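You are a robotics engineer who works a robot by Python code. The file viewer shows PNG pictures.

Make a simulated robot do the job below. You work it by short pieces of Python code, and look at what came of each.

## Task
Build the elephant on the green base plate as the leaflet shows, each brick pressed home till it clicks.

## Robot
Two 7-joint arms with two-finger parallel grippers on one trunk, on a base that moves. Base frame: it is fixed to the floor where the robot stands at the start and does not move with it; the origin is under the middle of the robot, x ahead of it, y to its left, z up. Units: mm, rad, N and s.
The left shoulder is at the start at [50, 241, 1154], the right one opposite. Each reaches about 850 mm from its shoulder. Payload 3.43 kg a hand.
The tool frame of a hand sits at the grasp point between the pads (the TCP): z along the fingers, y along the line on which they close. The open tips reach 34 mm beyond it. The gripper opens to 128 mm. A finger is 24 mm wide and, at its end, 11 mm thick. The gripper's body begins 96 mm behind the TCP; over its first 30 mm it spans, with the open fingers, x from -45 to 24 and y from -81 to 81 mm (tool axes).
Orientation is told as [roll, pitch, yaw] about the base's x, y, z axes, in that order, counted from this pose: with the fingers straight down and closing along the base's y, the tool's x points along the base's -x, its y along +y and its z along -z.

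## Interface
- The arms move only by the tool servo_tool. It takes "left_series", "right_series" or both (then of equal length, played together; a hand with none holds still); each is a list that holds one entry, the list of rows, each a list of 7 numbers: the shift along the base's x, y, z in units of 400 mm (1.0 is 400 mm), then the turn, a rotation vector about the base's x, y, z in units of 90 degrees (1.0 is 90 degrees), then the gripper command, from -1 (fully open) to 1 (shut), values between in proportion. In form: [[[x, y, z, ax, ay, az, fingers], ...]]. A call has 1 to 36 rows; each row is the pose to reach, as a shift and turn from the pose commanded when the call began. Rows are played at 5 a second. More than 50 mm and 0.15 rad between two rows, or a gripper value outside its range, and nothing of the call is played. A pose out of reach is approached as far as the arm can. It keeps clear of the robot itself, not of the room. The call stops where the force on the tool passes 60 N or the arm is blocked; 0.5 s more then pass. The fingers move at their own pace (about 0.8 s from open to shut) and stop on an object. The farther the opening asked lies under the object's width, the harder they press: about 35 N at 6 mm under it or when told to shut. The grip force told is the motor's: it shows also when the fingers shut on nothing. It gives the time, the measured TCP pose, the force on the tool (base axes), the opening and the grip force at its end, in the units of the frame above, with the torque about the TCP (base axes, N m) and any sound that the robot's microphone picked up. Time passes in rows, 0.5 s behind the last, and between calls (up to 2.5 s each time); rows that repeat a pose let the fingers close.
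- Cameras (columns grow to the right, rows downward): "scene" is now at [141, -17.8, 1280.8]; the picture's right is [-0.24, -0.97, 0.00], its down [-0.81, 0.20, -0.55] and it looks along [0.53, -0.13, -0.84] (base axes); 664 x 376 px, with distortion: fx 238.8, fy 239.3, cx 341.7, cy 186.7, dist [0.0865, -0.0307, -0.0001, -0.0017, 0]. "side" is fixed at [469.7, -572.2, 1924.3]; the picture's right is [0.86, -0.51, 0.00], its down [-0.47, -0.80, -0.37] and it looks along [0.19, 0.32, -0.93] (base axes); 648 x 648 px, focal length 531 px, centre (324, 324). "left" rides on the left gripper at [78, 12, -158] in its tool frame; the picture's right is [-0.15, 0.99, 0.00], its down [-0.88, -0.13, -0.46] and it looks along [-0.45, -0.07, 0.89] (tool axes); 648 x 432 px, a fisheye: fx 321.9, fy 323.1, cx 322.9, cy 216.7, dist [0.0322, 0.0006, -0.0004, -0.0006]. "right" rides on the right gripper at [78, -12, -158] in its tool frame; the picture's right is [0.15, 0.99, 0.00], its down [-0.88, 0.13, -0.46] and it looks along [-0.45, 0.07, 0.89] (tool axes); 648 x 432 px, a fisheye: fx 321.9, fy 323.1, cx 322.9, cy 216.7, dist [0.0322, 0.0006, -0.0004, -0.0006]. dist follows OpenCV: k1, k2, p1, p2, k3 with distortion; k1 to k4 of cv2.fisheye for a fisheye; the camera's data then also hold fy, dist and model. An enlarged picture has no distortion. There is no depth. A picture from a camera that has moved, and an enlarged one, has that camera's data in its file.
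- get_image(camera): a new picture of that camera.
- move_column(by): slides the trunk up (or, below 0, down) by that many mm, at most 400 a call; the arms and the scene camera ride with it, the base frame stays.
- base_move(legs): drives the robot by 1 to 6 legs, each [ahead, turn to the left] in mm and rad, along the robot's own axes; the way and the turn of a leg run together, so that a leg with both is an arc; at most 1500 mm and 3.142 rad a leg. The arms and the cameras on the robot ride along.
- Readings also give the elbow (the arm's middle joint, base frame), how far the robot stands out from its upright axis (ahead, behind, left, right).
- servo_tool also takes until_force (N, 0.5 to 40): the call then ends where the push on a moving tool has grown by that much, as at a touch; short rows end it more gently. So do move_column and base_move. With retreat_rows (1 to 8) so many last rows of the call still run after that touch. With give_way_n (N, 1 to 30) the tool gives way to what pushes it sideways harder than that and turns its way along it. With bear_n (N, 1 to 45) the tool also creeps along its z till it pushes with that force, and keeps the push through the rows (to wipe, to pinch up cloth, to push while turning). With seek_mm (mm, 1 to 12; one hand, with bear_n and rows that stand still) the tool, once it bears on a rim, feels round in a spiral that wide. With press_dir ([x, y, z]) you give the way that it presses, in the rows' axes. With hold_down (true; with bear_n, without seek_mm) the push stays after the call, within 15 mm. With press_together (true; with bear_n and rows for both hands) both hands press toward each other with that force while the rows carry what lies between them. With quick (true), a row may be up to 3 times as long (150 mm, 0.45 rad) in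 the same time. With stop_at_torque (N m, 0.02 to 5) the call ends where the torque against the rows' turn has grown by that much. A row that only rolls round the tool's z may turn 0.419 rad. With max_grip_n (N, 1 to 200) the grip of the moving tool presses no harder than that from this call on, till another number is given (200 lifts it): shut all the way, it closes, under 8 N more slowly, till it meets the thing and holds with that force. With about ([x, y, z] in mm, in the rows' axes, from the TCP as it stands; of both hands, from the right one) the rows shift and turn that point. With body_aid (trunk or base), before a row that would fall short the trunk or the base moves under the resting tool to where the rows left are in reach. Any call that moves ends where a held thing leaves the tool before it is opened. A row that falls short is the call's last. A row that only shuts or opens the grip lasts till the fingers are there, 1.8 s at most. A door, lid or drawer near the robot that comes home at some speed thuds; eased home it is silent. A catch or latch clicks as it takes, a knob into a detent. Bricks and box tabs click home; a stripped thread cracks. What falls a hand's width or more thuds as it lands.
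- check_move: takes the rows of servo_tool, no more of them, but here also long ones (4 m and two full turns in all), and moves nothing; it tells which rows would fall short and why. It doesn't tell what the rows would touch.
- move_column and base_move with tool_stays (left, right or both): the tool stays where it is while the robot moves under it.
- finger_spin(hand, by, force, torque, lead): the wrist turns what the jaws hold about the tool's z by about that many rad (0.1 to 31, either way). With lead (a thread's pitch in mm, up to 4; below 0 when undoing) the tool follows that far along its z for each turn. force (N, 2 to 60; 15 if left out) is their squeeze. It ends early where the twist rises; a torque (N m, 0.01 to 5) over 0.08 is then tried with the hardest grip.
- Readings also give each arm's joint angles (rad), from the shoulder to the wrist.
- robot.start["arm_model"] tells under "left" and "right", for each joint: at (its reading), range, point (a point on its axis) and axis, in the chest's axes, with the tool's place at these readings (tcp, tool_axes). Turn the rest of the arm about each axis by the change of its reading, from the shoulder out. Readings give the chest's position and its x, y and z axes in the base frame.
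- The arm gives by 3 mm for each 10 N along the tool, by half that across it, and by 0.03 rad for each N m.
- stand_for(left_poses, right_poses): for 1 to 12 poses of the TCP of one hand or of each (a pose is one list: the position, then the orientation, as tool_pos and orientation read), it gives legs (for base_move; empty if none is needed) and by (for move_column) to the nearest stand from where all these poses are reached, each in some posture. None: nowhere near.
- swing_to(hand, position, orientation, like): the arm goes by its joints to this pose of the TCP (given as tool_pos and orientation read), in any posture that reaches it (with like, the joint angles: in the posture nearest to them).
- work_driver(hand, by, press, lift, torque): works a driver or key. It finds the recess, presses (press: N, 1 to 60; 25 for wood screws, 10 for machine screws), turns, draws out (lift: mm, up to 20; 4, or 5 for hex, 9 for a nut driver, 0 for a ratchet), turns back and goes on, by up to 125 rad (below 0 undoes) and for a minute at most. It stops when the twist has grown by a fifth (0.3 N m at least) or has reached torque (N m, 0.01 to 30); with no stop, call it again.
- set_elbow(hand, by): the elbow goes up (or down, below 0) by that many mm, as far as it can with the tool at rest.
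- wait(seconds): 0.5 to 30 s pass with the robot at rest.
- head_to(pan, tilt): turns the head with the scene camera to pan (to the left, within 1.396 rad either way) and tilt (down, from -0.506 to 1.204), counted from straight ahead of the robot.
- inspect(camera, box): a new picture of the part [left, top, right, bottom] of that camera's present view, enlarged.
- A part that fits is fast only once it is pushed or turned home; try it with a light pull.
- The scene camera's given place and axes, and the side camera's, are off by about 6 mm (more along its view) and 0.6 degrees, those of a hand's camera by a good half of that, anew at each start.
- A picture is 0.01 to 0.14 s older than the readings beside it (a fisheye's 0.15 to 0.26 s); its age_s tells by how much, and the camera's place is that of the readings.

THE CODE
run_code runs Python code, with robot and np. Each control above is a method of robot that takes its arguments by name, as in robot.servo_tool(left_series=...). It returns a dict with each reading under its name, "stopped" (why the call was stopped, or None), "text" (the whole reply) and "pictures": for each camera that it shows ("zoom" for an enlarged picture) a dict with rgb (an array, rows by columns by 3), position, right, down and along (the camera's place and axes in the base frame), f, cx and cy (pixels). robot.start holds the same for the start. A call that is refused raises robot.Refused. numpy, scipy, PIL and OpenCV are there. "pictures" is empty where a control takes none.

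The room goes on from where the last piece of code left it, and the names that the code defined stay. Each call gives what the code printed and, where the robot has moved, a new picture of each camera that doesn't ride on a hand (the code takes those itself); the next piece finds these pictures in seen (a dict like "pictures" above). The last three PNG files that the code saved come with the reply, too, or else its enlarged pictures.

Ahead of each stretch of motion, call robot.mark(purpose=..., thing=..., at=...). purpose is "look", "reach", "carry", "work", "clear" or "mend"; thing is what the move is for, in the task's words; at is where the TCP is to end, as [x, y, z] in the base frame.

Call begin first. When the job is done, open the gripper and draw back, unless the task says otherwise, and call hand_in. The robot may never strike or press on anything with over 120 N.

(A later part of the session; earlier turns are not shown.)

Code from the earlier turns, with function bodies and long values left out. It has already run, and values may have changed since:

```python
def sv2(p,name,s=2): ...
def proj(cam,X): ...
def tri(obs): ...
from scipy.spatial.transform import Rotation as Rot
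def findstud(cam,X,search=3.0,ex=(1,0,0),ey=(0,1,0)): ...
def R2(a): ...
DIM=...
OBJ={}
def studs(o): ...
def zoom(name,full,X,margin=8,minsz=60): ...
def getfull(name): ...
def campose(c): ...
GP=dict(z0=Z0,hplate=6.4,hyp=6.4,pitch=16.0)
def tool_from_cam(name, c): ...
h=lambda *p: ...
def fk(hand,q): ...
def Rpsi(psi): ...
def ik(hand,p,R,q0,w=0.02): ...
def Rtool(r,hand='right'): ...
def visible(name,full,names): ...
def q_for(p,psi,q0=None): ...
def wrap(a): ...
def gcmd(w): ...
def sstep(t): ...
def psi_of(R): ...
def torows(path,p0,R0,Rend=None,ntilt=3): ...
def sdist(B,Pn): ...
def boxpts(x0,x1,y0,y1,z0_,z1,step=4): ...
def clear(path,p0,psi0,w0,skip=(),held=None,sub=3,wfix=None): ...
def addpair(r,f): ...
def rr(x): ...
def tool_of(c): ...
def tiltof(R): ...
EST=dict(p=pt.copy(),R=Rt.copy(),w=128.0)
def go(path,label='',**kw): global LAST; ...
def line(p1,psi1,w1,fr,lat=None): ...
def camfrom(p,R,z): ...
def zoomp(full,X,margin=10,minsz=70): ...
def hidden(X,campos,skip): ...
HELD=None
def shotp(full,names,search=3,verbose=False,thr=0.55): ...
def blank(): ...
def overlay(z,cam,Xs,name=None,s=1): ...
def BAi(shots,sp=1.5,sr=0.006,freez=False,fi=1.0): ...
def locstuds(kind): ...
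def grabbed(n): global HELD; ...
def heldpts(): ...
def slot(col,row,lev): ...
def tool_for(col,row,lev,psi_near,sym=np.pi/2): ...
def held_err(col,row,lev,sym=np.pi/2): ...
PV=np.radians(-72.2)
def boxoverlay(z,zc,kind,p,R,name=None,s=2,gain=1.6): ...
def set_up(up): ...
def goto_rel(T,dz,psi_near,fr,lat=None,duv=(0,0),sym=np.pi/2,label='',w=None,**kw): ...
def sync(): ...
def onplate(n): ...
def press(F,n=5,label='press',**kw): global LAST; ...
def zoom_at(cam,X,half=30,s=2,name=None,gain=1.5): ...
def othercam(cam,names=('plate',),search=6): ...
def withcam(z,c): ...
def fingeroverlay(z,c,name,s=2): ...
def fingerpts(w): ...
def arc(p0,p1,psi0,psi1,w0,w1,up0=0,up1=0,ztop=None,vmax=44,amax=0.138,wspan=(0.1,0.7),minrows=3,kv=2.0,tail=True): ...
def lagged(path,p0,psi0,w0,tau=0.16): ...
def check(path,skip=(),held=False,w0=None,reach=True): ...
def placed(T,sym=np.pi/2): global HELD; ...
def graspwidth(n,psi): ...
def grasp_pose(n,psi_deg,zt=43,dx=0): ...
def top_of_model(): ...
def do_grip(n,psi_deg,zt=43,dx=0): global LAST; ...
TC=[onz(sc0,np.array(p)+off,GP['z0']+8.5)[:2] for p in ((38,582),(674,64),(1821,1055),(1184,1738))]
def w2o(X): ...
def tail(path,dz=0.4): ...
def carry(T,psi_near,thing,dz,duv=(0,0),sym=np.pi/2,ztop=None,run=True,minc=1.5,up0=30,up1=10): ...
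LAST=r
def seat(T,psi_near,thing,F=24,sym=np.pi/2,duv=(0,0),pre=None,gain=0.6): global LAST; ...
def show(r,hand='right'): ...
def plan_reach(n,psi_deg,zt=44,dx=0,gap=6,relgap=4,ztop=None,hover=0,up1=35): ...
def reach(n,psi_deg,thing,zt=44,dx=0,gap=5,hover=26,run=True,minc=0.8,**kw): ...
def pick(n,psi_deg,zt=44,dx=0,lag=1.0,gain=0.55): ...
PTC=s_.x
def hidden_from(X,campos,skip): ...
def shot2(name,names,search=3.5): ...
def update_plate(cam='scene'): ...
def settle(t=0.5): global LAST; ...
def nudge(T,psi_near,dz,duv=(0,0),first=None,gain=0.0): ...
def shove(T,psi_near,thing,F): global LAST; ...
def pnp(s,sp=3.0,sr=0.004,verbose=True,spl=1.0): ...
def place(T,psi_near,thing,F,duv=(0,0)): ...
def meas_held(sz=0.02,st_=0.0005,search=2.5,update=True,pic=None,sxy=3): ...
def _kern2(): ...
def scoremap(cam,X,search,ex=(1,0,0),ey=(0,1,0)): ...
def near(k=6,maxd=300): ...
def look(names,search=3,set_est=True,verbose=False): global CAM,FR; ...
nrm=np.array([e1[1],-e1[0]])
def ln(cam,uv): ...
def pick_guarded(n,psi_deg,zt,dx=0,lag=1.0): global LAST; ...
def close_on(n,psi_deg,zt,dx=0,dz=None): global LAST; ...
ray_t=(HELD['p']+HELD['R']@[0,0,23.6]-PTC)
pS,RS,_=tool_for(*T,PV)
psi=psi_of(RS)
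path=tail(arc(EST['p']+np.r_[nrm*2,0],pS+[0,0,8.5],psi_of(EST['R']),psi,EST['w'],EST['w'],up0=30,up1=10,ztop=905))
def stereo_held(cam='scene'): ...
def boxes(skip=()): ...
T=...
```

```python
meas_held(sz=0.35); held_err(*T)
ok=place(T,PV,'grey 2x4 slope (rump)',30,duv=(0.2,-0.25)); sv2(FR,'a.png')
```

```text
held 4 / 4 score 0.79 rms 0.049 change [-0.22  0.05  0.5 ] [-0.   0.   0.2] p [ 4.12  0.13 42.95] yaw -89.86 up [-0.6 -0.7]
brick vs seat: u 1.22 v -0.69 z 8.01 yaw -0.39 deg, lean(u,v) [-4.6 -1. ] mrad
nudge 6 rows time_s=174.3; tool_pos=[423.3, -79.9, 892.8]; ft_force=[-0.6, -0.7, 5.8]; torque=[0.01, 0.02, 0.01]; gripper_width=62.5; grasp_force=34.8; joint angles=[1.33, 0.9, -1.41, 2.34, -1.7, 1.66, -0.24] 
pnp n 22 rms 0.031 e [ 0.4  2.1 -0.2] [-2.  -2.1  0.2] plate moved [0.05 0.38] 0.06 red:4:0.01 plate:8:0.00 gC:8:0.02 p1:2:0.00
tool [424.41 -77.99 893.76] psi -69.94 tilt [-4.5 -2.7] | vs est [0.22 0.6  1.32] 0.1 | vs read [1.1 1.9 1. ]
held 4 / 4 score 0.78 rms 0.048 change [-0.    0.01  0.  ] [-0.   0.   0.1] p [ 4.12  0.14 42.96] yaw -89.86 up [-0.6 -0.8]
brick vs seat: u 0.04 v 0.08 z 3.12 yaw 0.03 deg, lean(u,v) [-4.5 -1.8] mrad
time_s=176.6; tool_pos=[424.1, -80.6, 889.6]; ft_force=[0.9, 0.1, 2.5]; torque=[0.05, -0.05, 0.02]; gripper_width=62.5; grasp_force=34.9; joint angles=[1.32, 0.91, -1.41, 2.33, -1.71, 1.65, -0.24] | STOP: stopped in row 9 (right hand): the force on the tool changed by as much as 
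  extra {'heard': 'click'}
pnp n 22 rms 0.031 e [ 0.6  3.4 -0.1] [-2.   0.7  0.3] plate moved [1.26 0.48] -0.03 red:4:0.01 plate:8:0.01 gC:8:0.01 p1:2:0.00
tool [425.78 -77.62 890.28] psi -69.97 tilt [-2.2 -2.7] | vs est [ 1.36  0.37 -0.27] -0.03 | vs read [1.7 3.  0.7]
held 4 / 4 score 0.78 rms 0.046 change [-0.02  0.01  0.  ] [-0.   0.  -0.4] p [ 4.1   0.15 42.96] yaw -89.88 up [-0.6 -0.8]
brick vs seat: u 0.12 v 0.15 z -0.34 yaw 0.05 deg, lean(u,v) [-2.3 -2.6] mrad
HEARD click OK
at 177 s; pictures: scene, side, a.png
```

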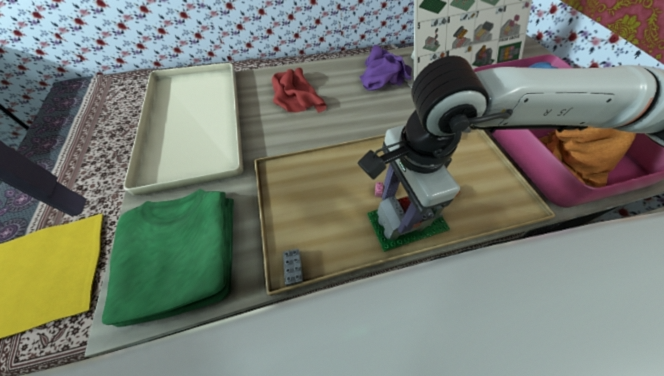

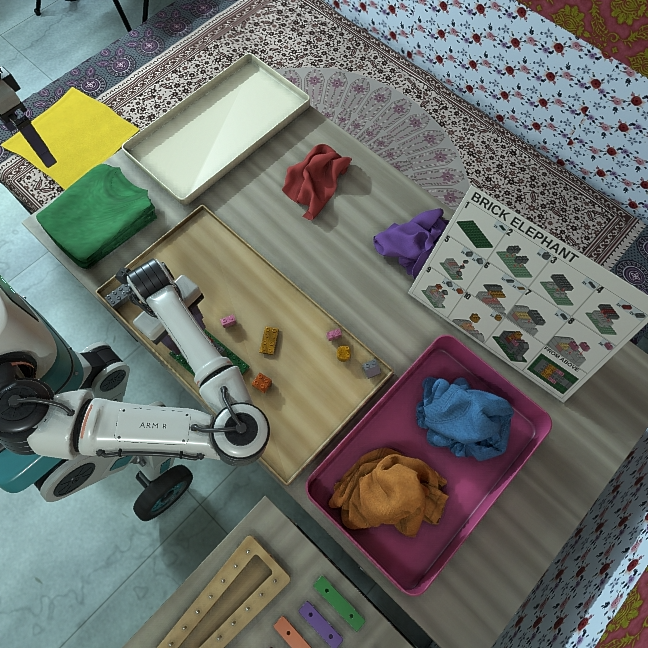

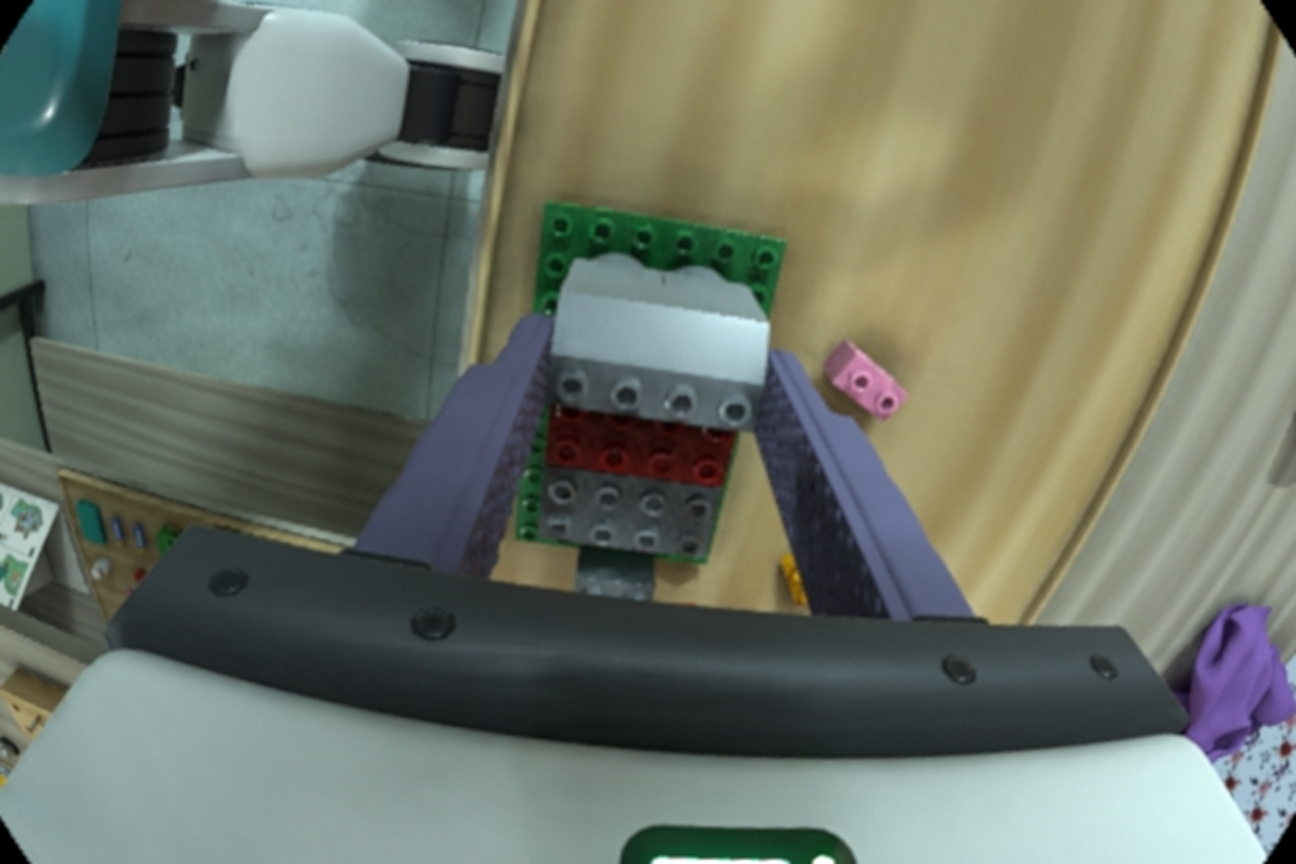

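```python
placed(T)
if reach('yp',-40,'yellow 2x4 plate',zt=37.2,gap=5,hover=20,ztop=928):
    r=pick_guarded('yp',-40,37.2)
sv2(FR,'a.png')
```

```text
13 rows; clearance [(4.0, 's4'), (12.7, 'red'), (-0.8, 'gC'), (13.1, 'yp')]
every row is in reach
at grasp (25.1, 'plate')
NOT RUN
at 177 s; pictures: scene, side, a.png
```

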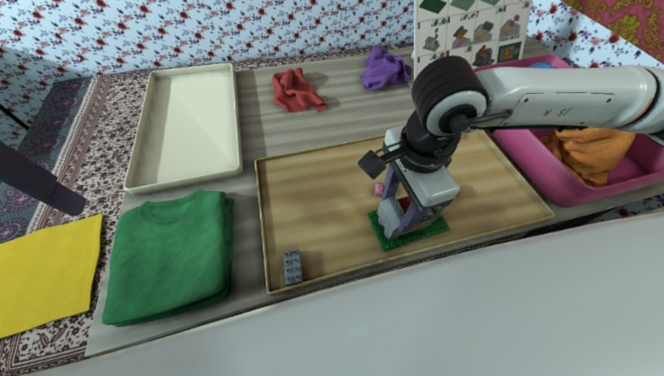

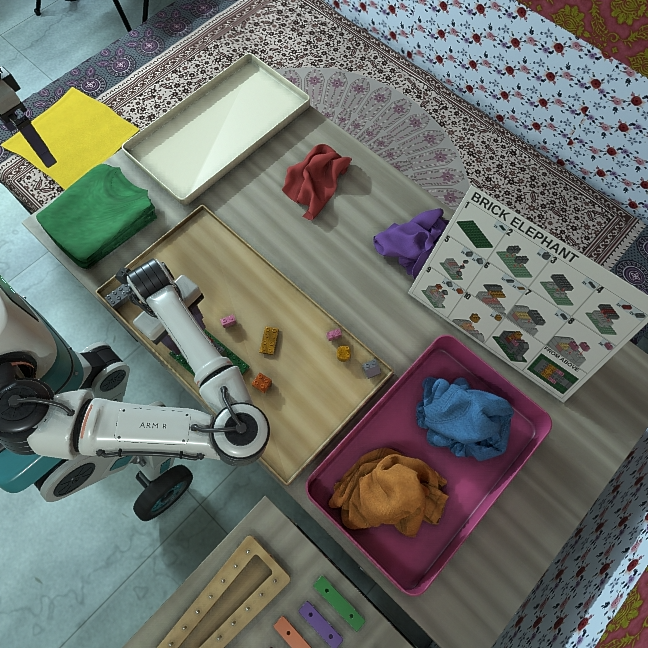

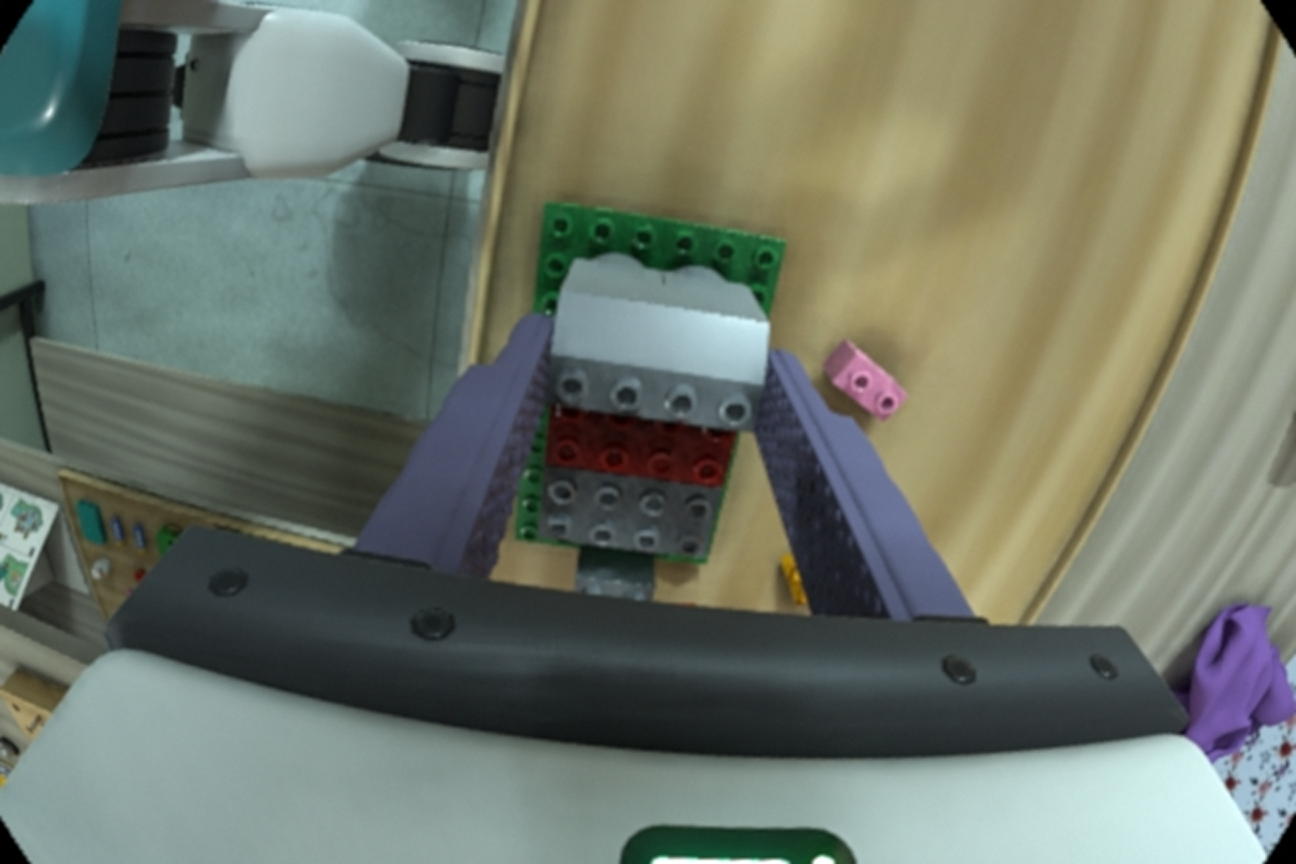

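```python
def reach(n,psi_deg,thing,zt=44,dx=0,gap=5,hover=26,run=True,minc=0.8,rise=10,**kw):
    path=tail(plan_reach(n,psi_deg,zt,dx,gap,hover=hover,up1=hover+rise,**kw)); c,ok=check(path)
    tgt,psi=grasp_pose(n,psi_deg,zt,dx)
    print('at grasp',sdist(boxes([n]),fingerpts(path[-1][2])@Rpsi(psi).T+tgt))
    if not(run and ok and c>minc): print('NOT RUN'); return False
    robot.mark(purpose='reach',thing=thing,at=tgt.round(1).tolist())
    EST['p']=EST['p']-[0,0,0.4*max(0,LAST['right_ft_force'][2])]
    go(path,'reach'); look(near()); return True
if reach('yp',-40,'yellow 2x4 plate',zt=37.2,gap=5,hover=20,ztop=928,rise=50,minc=3):
    r=pick_guarded('yp',-40,37.2)
sv2(FR,'a.png')
```

```text
15 rows; clearance [(4.0, 's4'), (18.7, 'gC'), (13.1, 'yp')]
every row is in reach
at grasp (25.1, 'plate')
reach 15 rows time_s=179.7; tool_pos=[575.8, -148.2, 841.5]; ft_force=[-0.1, -0.5, -0.1]; torque=[-0.02, 0.01, 0.0]; gripper_width=73.4; grasp_force=0.1; joint angles=[1.24, 1.0, -1.4, 1.81, -1.76, 1.51, -1.37] 
pnp n 24 rms 0.046 e [-0.1  3.6  1. ] [-1.4 -1.1  0.9] plate moved [-1.96 -0.38] 0.04 plate:8:0.01 t2:2:0.09 p1:2:0.08 yp:8:0.02 or:4:0.02
tool [ 576.57 -145.93  841.77] psi -40.1 tilt [4.5 2.7] | vs est [-2.11 -0.48  0.91] -0.12 | vs read [0.8 2.3 0.3]
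down 9 rows time_s=181.7; tool_pos=[578.8, -148.2, 821.6]; ft_force=[-0.4, 0.1, -0.6]; torque=[-0.02, 0.0, -0.01]; gripper_width=73.4; grasp_force=0.0; joint angles=[1.21, 0.98, -1.42, 1.78, -1.79, 1.48, -1.38] 
pnp n 24 rms 0.058 e [-1.3  2.   1.5] [-0.  -1.5  1.8] plate moved [-0.02 -0.07] 0.04 plate:8:0.01 t2:2:0.13 p1:2:0.16 yp:8:0.02 or:4:0.01
tool [ 578.43 -145.2   822.1 ] psi -39.63 tilt [-3.3  2.8] | vs est [-0.25  0.24  1.24] 0.34 | vs read [-0.4  3.   0.5]
tips over floor 2.14 force [-0.4, 0.1, -0.6]
at 182 s; pictures: scene, side, a.png
```

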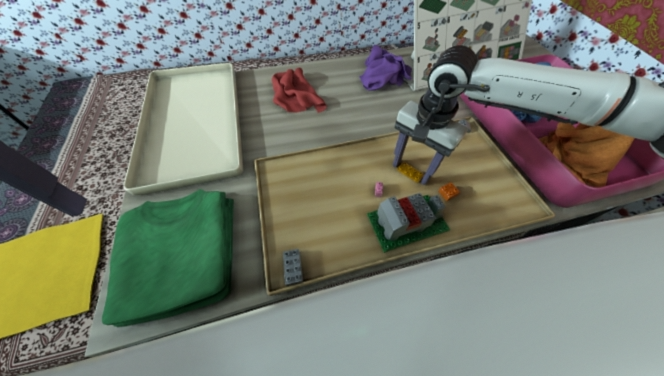

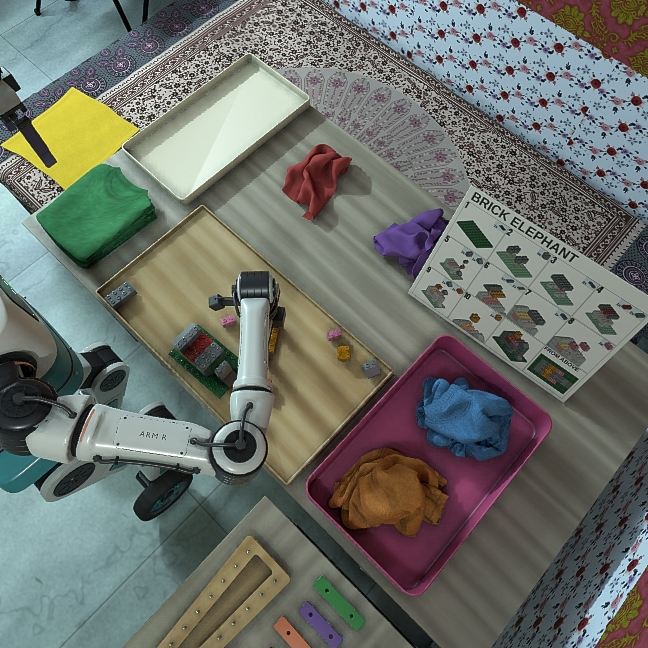

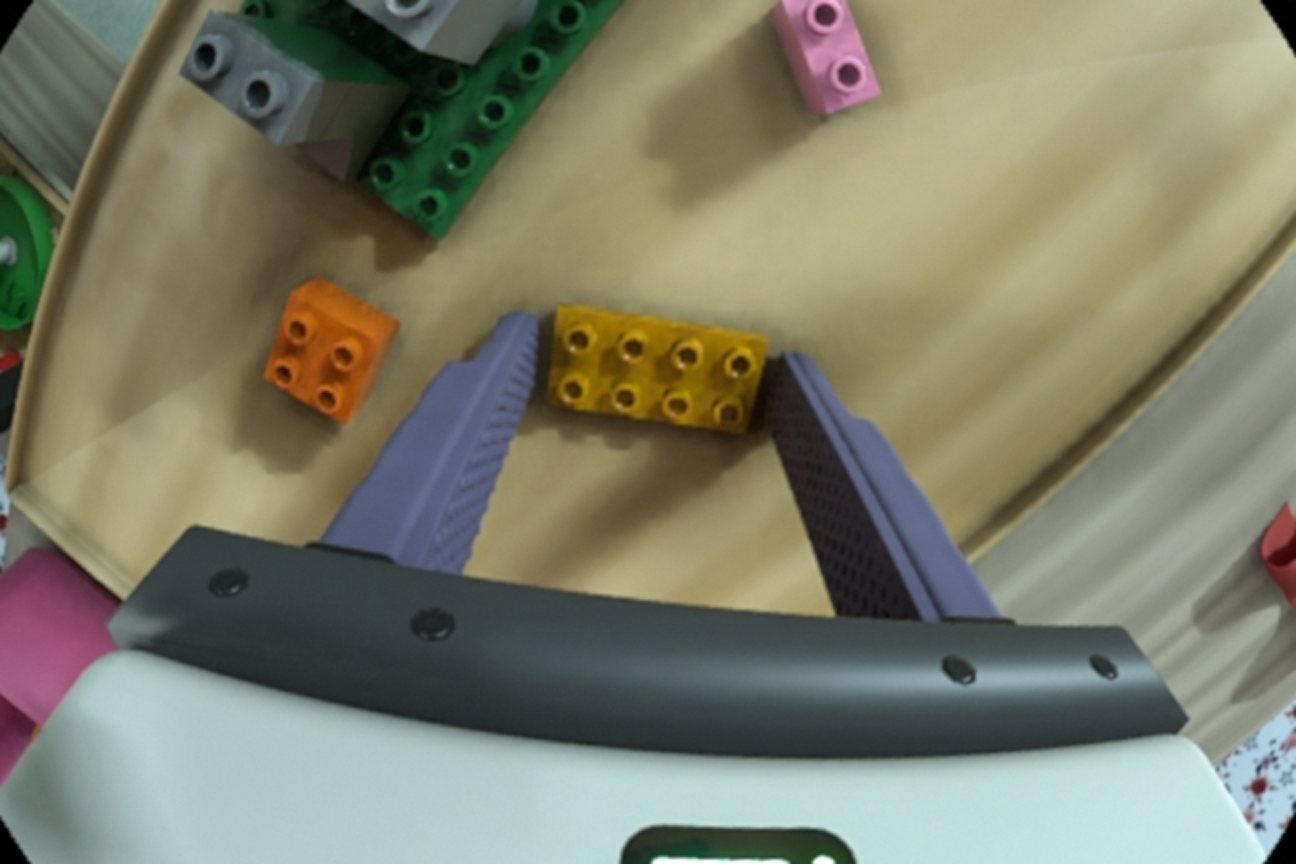

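```python
T=(3.5,2.5,57.6)
if close_on('yp',-40,37.2,dz=-1.6):
    update_plate()
    if carry(T,PV,'yellow 2x4 plate',8,duv=(2.8,0),ztop=925,minc=1.2): meas_held(pic='b.png')
sv2(FR,'a.png')
```

```text
closing correction [ 0.25 -0.24 -1.6 ]
close 3 rows time_s=182.8; tool_pos=[579.5, -148.4, 819.7]; ft_force=[0.0, 0.2, -0.1]; torque=[0.01, -0.02, 0.0]; gripper_width=62.8; grasp_force=35.0; joint angles=[1.21, 0.98, -1.42, 1.78, -1.8, 1.47, -1.38] 
pnp n 16 rms 0.051 e [0.1 3.6 0.4] [-1.9 -1.  -0.6] plate moved [0.04 0.22] -0.07 plate:8:0.01 t2:2:0.04 p1:2:0.03 or:4:0.02
tool [ 579.52 -145.79  820.34] psi -40.14 tilt [-5.1  3. ] | vs est [ 0.84 -0.35 -0.16] -0.17 | vs read [0.  2.6 0.6]
held 8 / 8 score 0.81 rms 0.069 change [-0.02  0.28  0.  ] [ 0.  -0.   2.1] p [ 0.88  0.22 36.68] yaw 89.95 up [-0.9 -5.9]
scene pnp n 50 rms 0.048 e [-0.3  0.6 -0.4] [-1.7 -1.  -1. ] plate moved [-0.09 -0.07] -0.03 plate:18:0.01 gC:8:0.05 red:4:0.03 t2:2:0.01 s4:4:0.04 p1:2:0.04 or:4:0.05 gA:8:0.02
15 rows; clearance [(2.9, 's4')]
every row is in reach
carry 15 rows time_s=185.9; tool_pos=[433.4, -108.9, 891.1]; ft_force=[0.4, -0.2, 0.0]; torque=[0.0, -0.01, -0.03]; gripper_width=62.8; grasp_force=34.5; joint angles=[1.3, 1.02, -1.39, 2.34, -1.7, 1.63, -0.35] 
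pnp n 23 rms 0.061 e [1.2 3.7 0.4] [-0.7 -0.8 -1.1] plate moved [ 0.1  -0.02] 0.01 s4:4:0.06 plate:9:0.02 gC:4:0.14 t2:2:0.05 p1:2:0.04 or:2:0.09
tool [ 434.94 -107.32  891.82] psi -70.03 tilt [-0.9  2.3] | vs est [ 0.42  0.26 -0.52] 0.17 | vs read [1.5 1.6 0.7]
held 8 / 8 score 0.85 rms 0.05 change [-0.04 -0.13  0.  ] [ 0.  -0.  -0.2] p [ 0.84  0.09 36.68] yaw 89.94 up [-0.9 -5.8]
brick vs seat: u 2.65 v 0.39 z 7.48 yaw 0.17 deg, lean(u,v) [ 0.9 -3.3] mrad
held 8 / 8 score 0.85 rms 0.049 change [-0. -0.  0.] [ 0. -0. -0.] p [ 0.84  0.09 36.69] yaw 89.94 up [-0.9 -5.8]
at 186 s; pictures: scene, side, b.png, a.png
```

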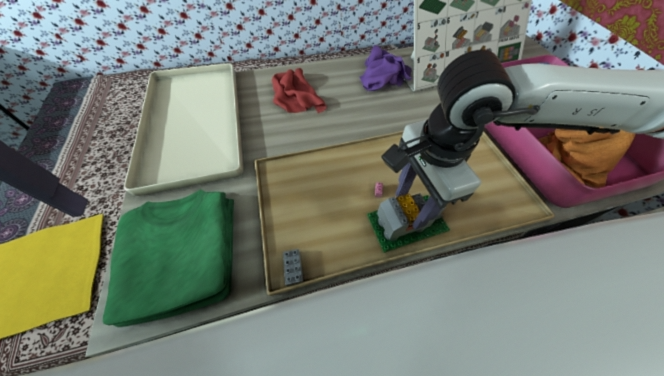

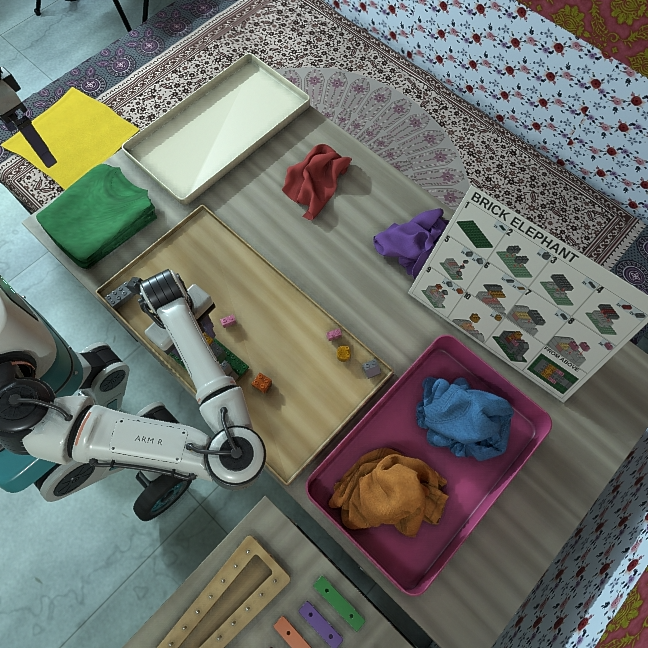

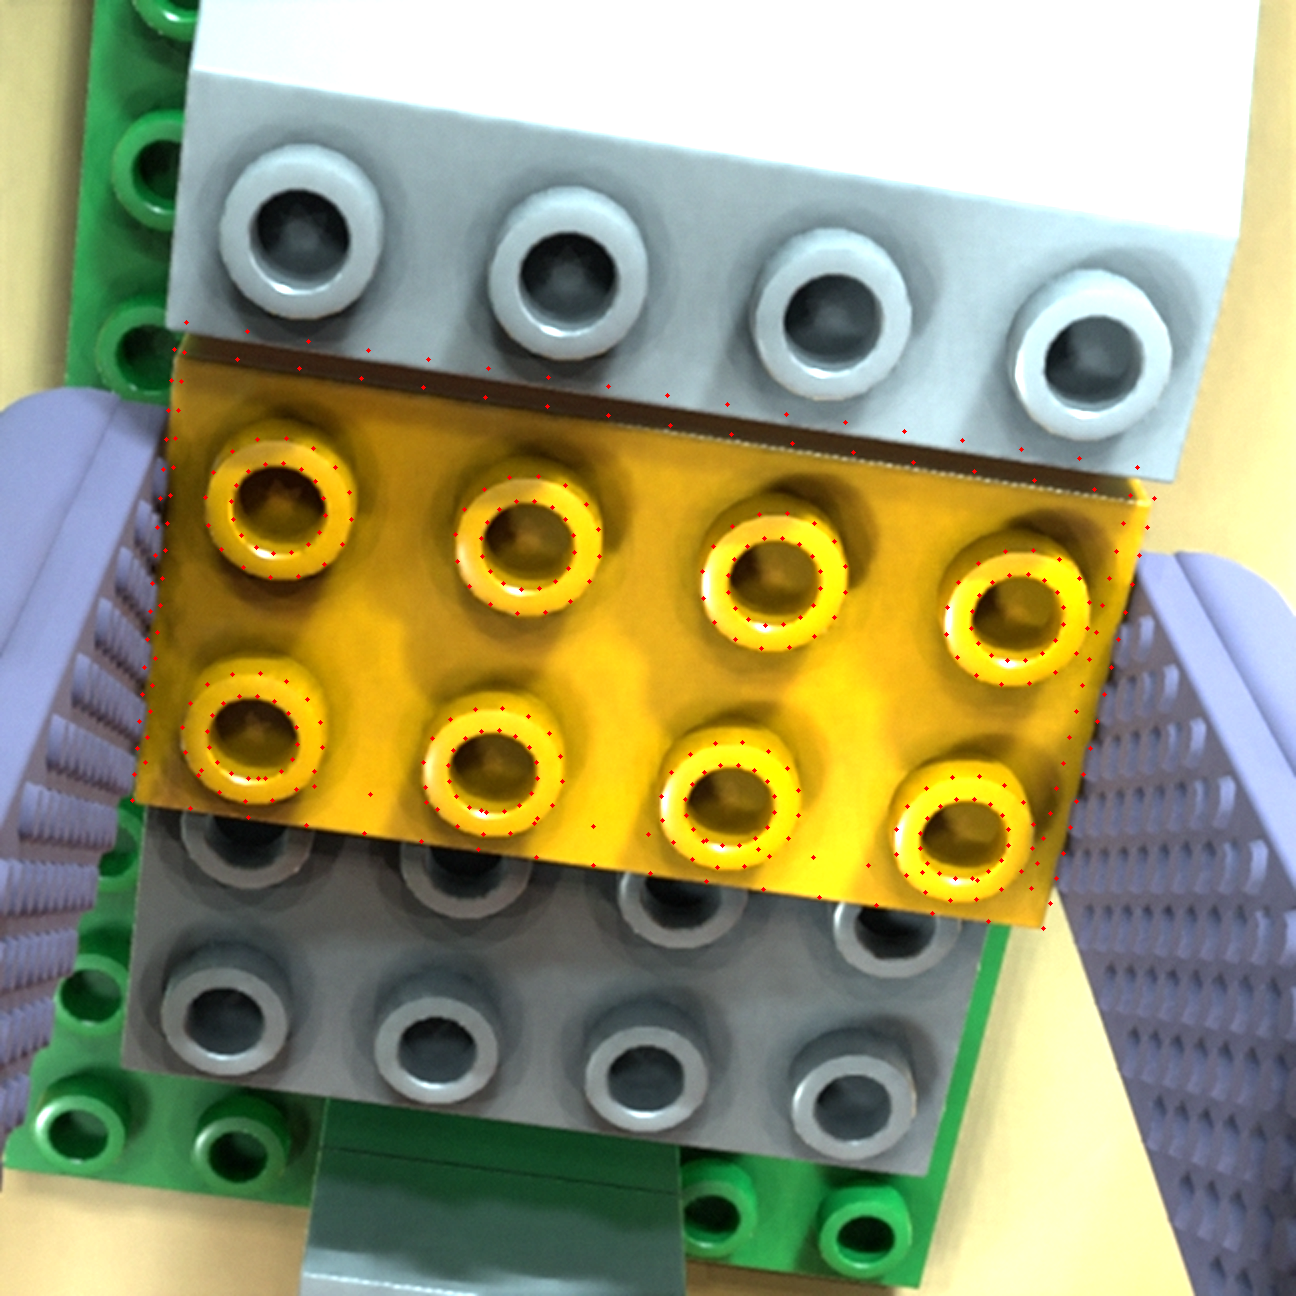

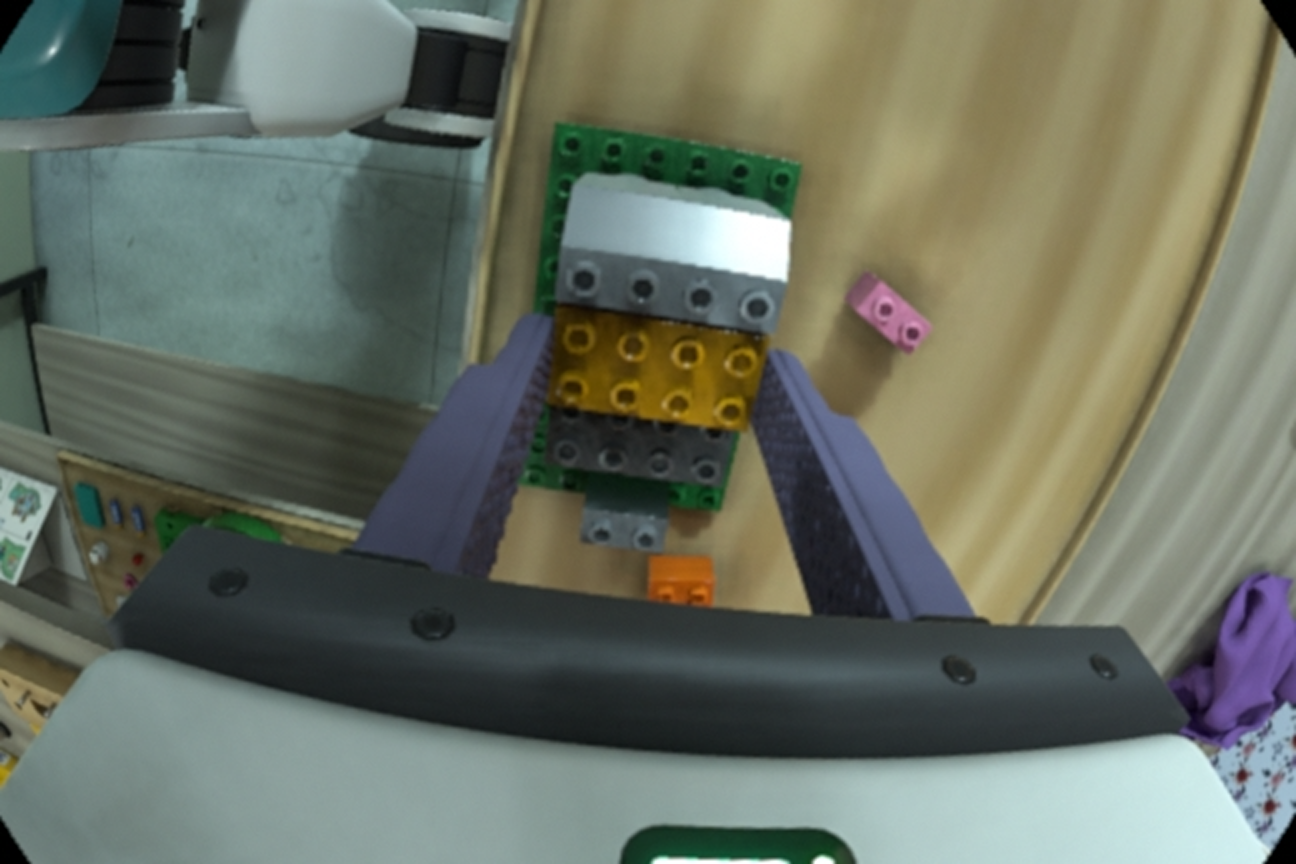

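```python
ok=place(T,PV,'yellow 2x4 plate',30,duv=(0.1,-0.2)); sv2(FR,'a.png')
```

```text
nudge 6 rows time_s=187.2; tool_pos=[431.7, -106.5, 889.1]; ft_force=[0.4, -1.3, 7.2]; torque=[0.02, 0.03, -0.01]; gripper_width=62.8; grasp_force=34.9; joint angles=[1.29, 1.01, -1.39, 2.35, -1.72, 1.63, -0.33] 
pnp n 25 rms 0.078 e [-0.   1.   0.8] [-1.1 -0.9  0.2] plate moved [-0.06  0.14] -0.09 s4:4:0.09 plate:9:0.02 gC:8:0.12 t2:2:0.05 p1:2:0.00
tool [ 432.77 -104.91  888.32] psi -70.49 tilt [-0.6  1. ] | vs est [-0.75  0.21  2.17] -0.29 | vs read [ 1.1  1.6 -0.8]
held 8 / 8 score 0.88 rms 0.053 change [-0.09  0.    0.  ] [ 0.   0.1 -0. ] p [ 0.75  0.09 36.69] yaw 89.94 up [-1.  -5.8]
brick vs seat: u -0.10 v -0.80 z 3.97 yaw -0.20 deg, lean(u,v) [ 0.8 -4.7] mrad
NOT ON THE STUDS
at 187 s; pictures: scene, side, a.png
```

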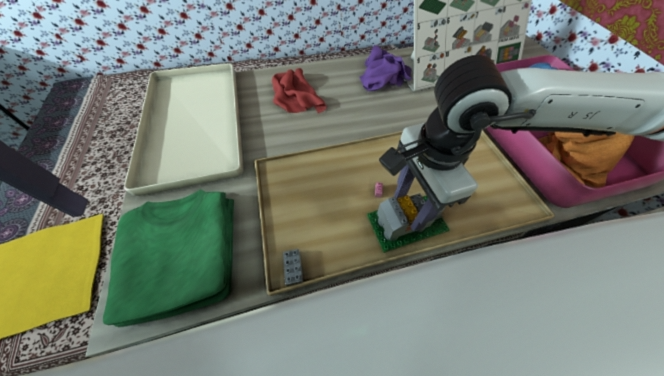

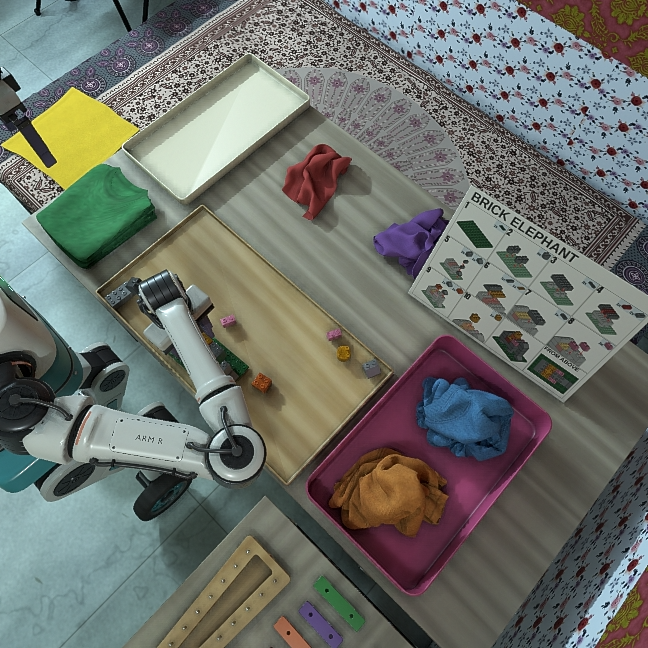

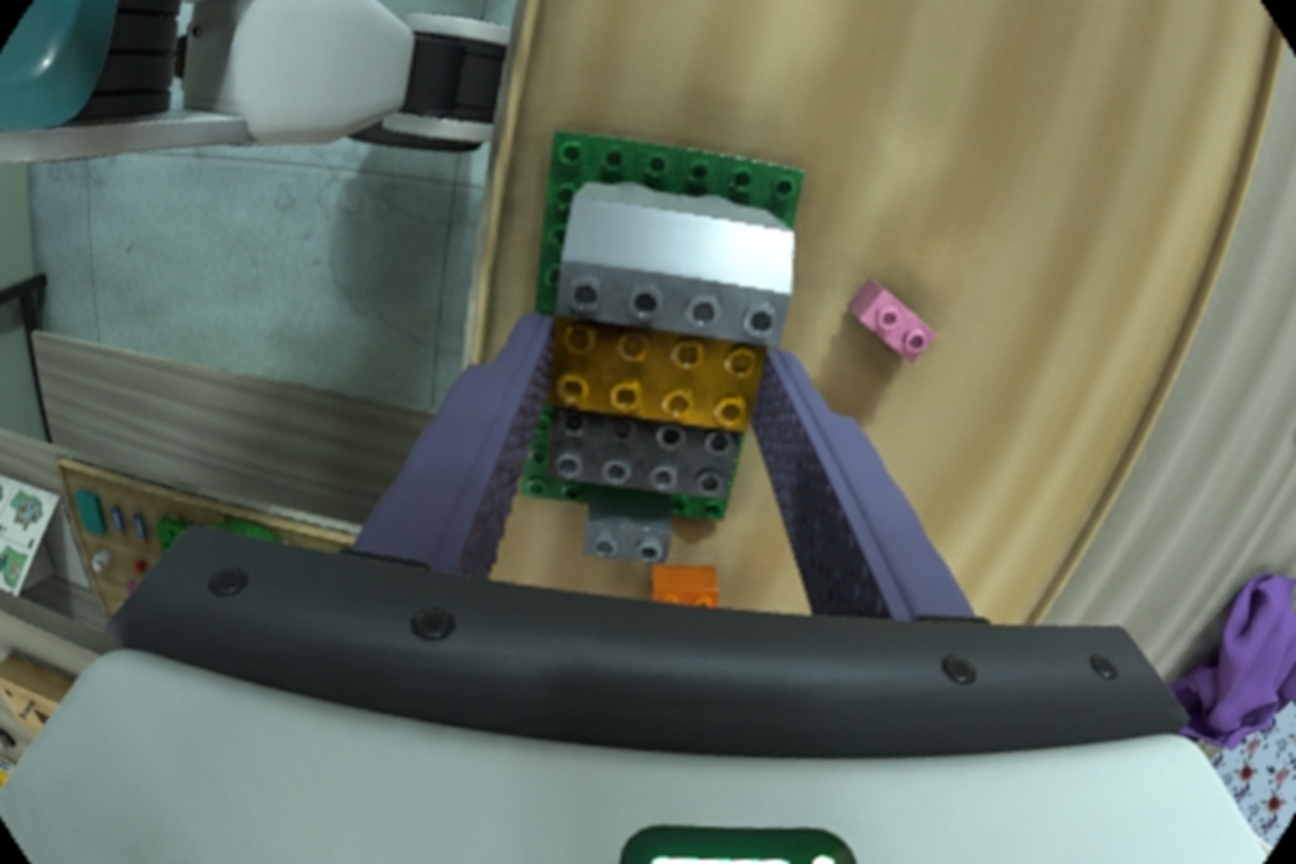

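```python
def slide(T,du,dv,dz=0,dyaw=0):
    p0=EST['p'].copy(); psi=psi_of(EST['R']); Rend=Rot.from_matrix(EST['R']@Rpsi(psi).T).as_rotvec()
    d=np.r_[R2(OBJ['plate']['yaw'])@np.array([du,dv],float),dz]
    path=[(p0+d*f,psi+dyaw*f,EST['w']) for f in (0.5,0.9,0.98,1)]
    go(path,'slide',Rend=Rend); look(near(),search=4); meas_held(); return held_err(*T)
e=slide(T,0.1,0.95,0.6,0.002); ok=False
if e[2]<3.7 and np.abs(e[:2]).max()<0.6: ok=shove(T,PV,'yellow 2x4 plate',30)
sv2(FR,'a.png')
```

```text
slide 4 rows time_s=188.1; tool_pos=[431.8, -107.5, 888.6]; ft_force=[-0.5, -0.1, 2.7]; torque=[0.01, -0.02, 0.02]; gripper_width=62.8; grasp_force=34.7; joint angles=[1.29, 1.01, -1.39, 2.34, -1.72, 1.63, -0.33] 
pnp n 25 rms 0.072 e [-0.9  2.6  0.8] [-1.5  0.8 -0.4] plate moved [-0.1   0.02] -0.08 s4:4:0.07 plate:9:0.01 gC:8:0.10 t2:2:0.05 p1:2:0.00
tool [ 433.69 -104.84  887.48] psi -70.37 tilt [-0.4  3. ] | vs est [-0.01 -0.16 -1.44] -0.0 | vs read [ 1.9  2.7 -1.1]
held 8 / 8 score 0.88 rms 0.055 change [-0.01  0.    0.  ] [ 0.   0.1 -0.2] p [ 0.74  0.09 36.7 ] yaw 89.93 up [-1.  -5.8]
brick vs seat: u 0.18 v 0.09 z 3.12 yaw 0.00 deg, lean(u,v) [ 1.7 -2.8] mrad
time_s=190.4; tool_pos=[433.6, -107.2, 883.4]; ft_force=[0.9, -0.1, 4.2]; torque=[-0.04, 0.02, 0.03]; gripper_width=62.8; grasp_force=35.2; joint angles=[1.28, 1.01, -1.39, 2.34, -1.73, 1.63, -0.34] | STOP: stopped in row 9 (right hand): the force on the tool changed by as much as 
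  extra {'heard': 'click'}
pnp n 25 rms 0.06 e [-0.6  2.9  0.3] [-1.  -0.2  0.2] plate moved [1.59 0.35] -0.14 s4:4:0.07 plate:9:0.01 gC:8:0.09 t2:2:0.06 p1:2:0.00
tool [ 435.18 -104.49  884.09] psi -70.5 tilt [-1.1 -0.2] | vs est [1.5  0.36 1.81] -0.12 | vs read [1.6 2.7 0.7]
held 8 / 8 score 0.84 rms 0.069 change [-0.11  0.02  0.01] [ 0.   0.1 -0.7] p [ 0.64  0.11 36.7 ] yaw 89.89 up [-1.1 -5.7]
brick vs seat: u 0.31 v 0.08 z -0.27 yaw 0.06 deg, lean(u,v) [ 0.  -5.5] mrad
HEARD click OK
at 190 s; pictures: scene, side, a.png
```

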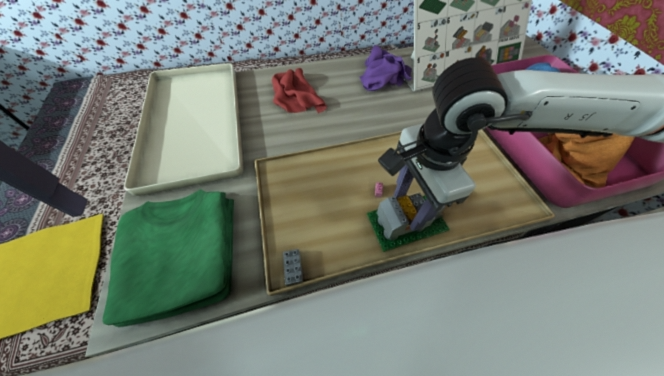

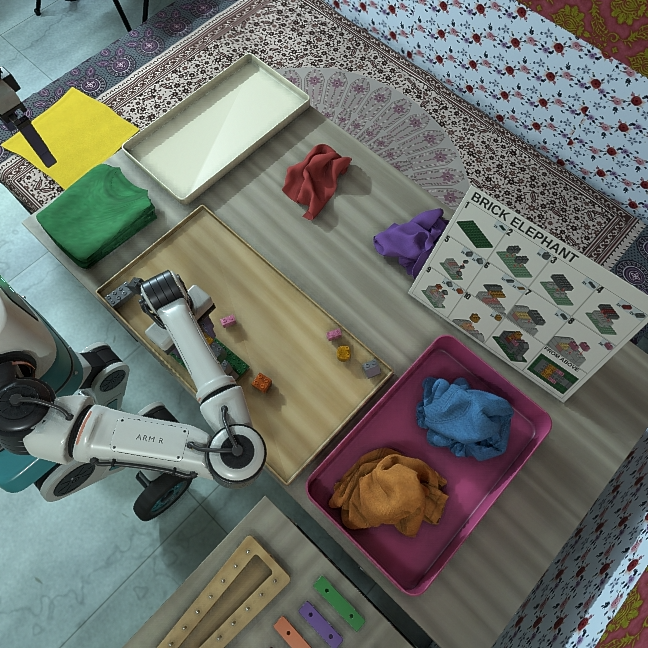

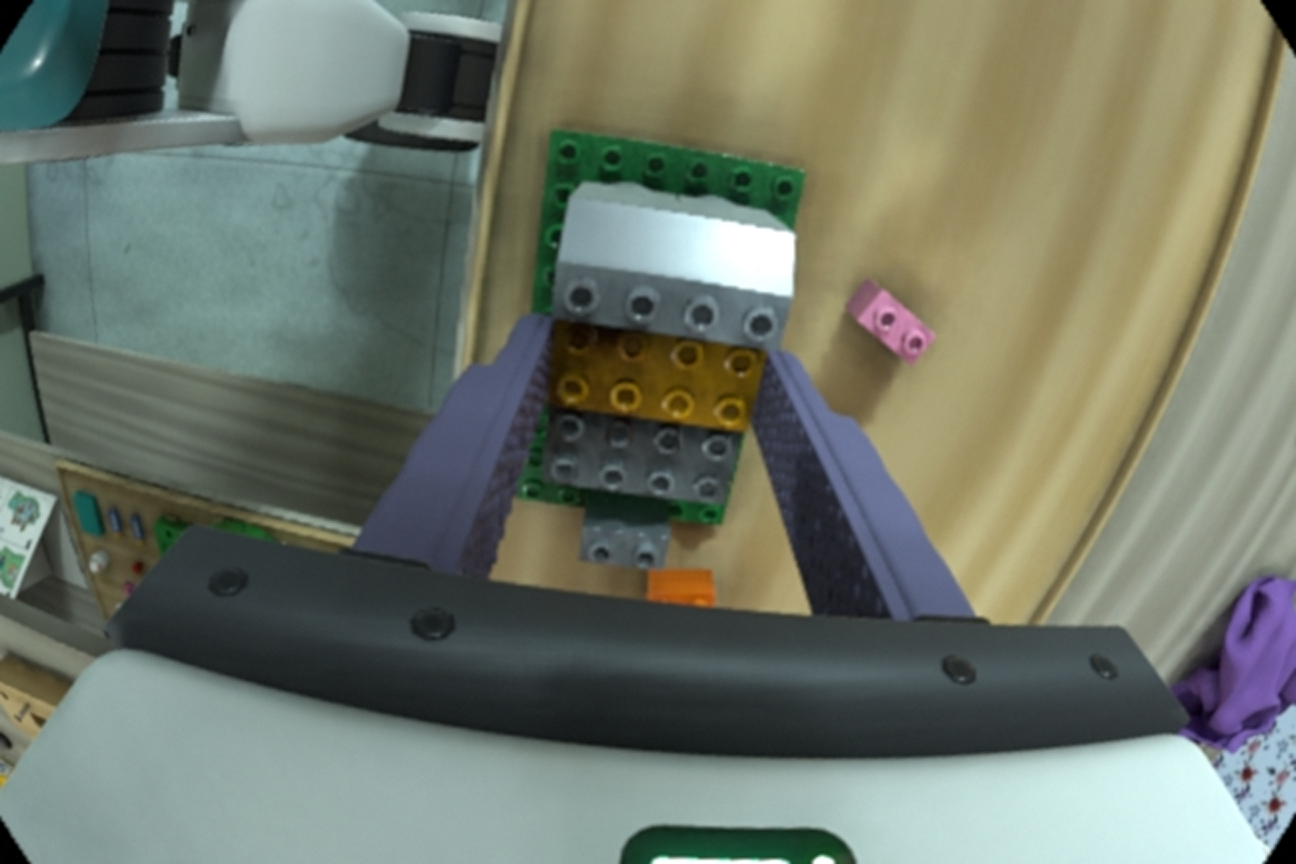

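```python
placed(T)
if reach('gA',-167,'grey 2x4 brick (head)',zt=44,gap=5,ztop=930,rise=40,minc=3):
    T=(6.5,2.5,57.6)
    if pick('gA',-167):
        update_plate(); carry(T,PV,'grey 2x4 brick (head)',8.5,duv=(2.2,0),ztop=935,minc=1.2)
sv2(FR,'a.png')
```

```text
23 rows; clearance [(4.2, 'yp'), (6.2, 's4'), (13.1, 'gA')]
every row is in reach
at grasp (14.1, 'wall0')
reach 23 rows time_s=195.1; tool_pos=[329.0, 123.6, 854.5]; ft_force=[-0.1, 0.1, -1.3]; torque=[-0.02, -0.01, -0.02]; gripper_width=41.9; grasp_force=0.0; joint angles=[1.31, 0.1, -1.58, 1.97, -1.83, 1.64, 1.9] 
pnp n 21 rms 0.043 e [1.1 1.3 2.6] [-0.2  0.2 -0.4] plate moved [-1.18 -0.82] 0.49 plate:13:0.01 gA:8:0.00
tool [330.82 124.98 855.12] psi -166.64 tilt [ 0.1 -1.6] | vs est [-1.21 -1.45  1.45] 0.33 | vs read [1.8 1.4 0.6]
pick move [  1.21   1.45 -27.45] -0.33
pick 7 rows time_s=197.2; tool_pos=[329.8, 125.5, 828.3]; ft_force=[0.1, -0.5, 0.7]; torque=[-0.03, -0.01, 0.03]; gripper_width=30.6; grasp_force=35.3; joint angles=[1.27, 0.1, -1.63, 1.94, -1.88, 1.6, 1.89] 
pnp n 11 rms 0.031 e [ 1.2  0.9 -0.2] [ 1.3  2.  -1.1] plate moved [-0. -0.] 0.0 plate:11:0.00
tool [331.66 126.33 828.22] psi -167.17 tilt [ 0.3 -1.8] | vs est [-0.37 -0.1   0.55] -0.19 | vs read [ 1.9  0.8 -0.1]
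held 8 / 8 score 0.73 rms 0.066 change [-0.04 -0.13  0.  ] [ 0. -0.  0.] p [ 0.26 -0.15 44.56] yaw -0.19 up [1.9 0.1]
scene pnp n 46 rms 0.061 e [ 0.3  1.  -0.9] [-2.5 -0.8 -1.6] plate moved [0.18 0.07] -0.08 plate:18:0.01 gC:8:0.02 yp:8:0.08 t2:2:0.05 s4:4:0.12 p1:2:0.06 or:4:0.02
23 rows; clearance [(-1.4, 'wall3'), (18.9, 's4'), (3.2, 'yp')]
every row is in reach
NOT RUN
at 197 s; pictures: scene, side, a.png
```

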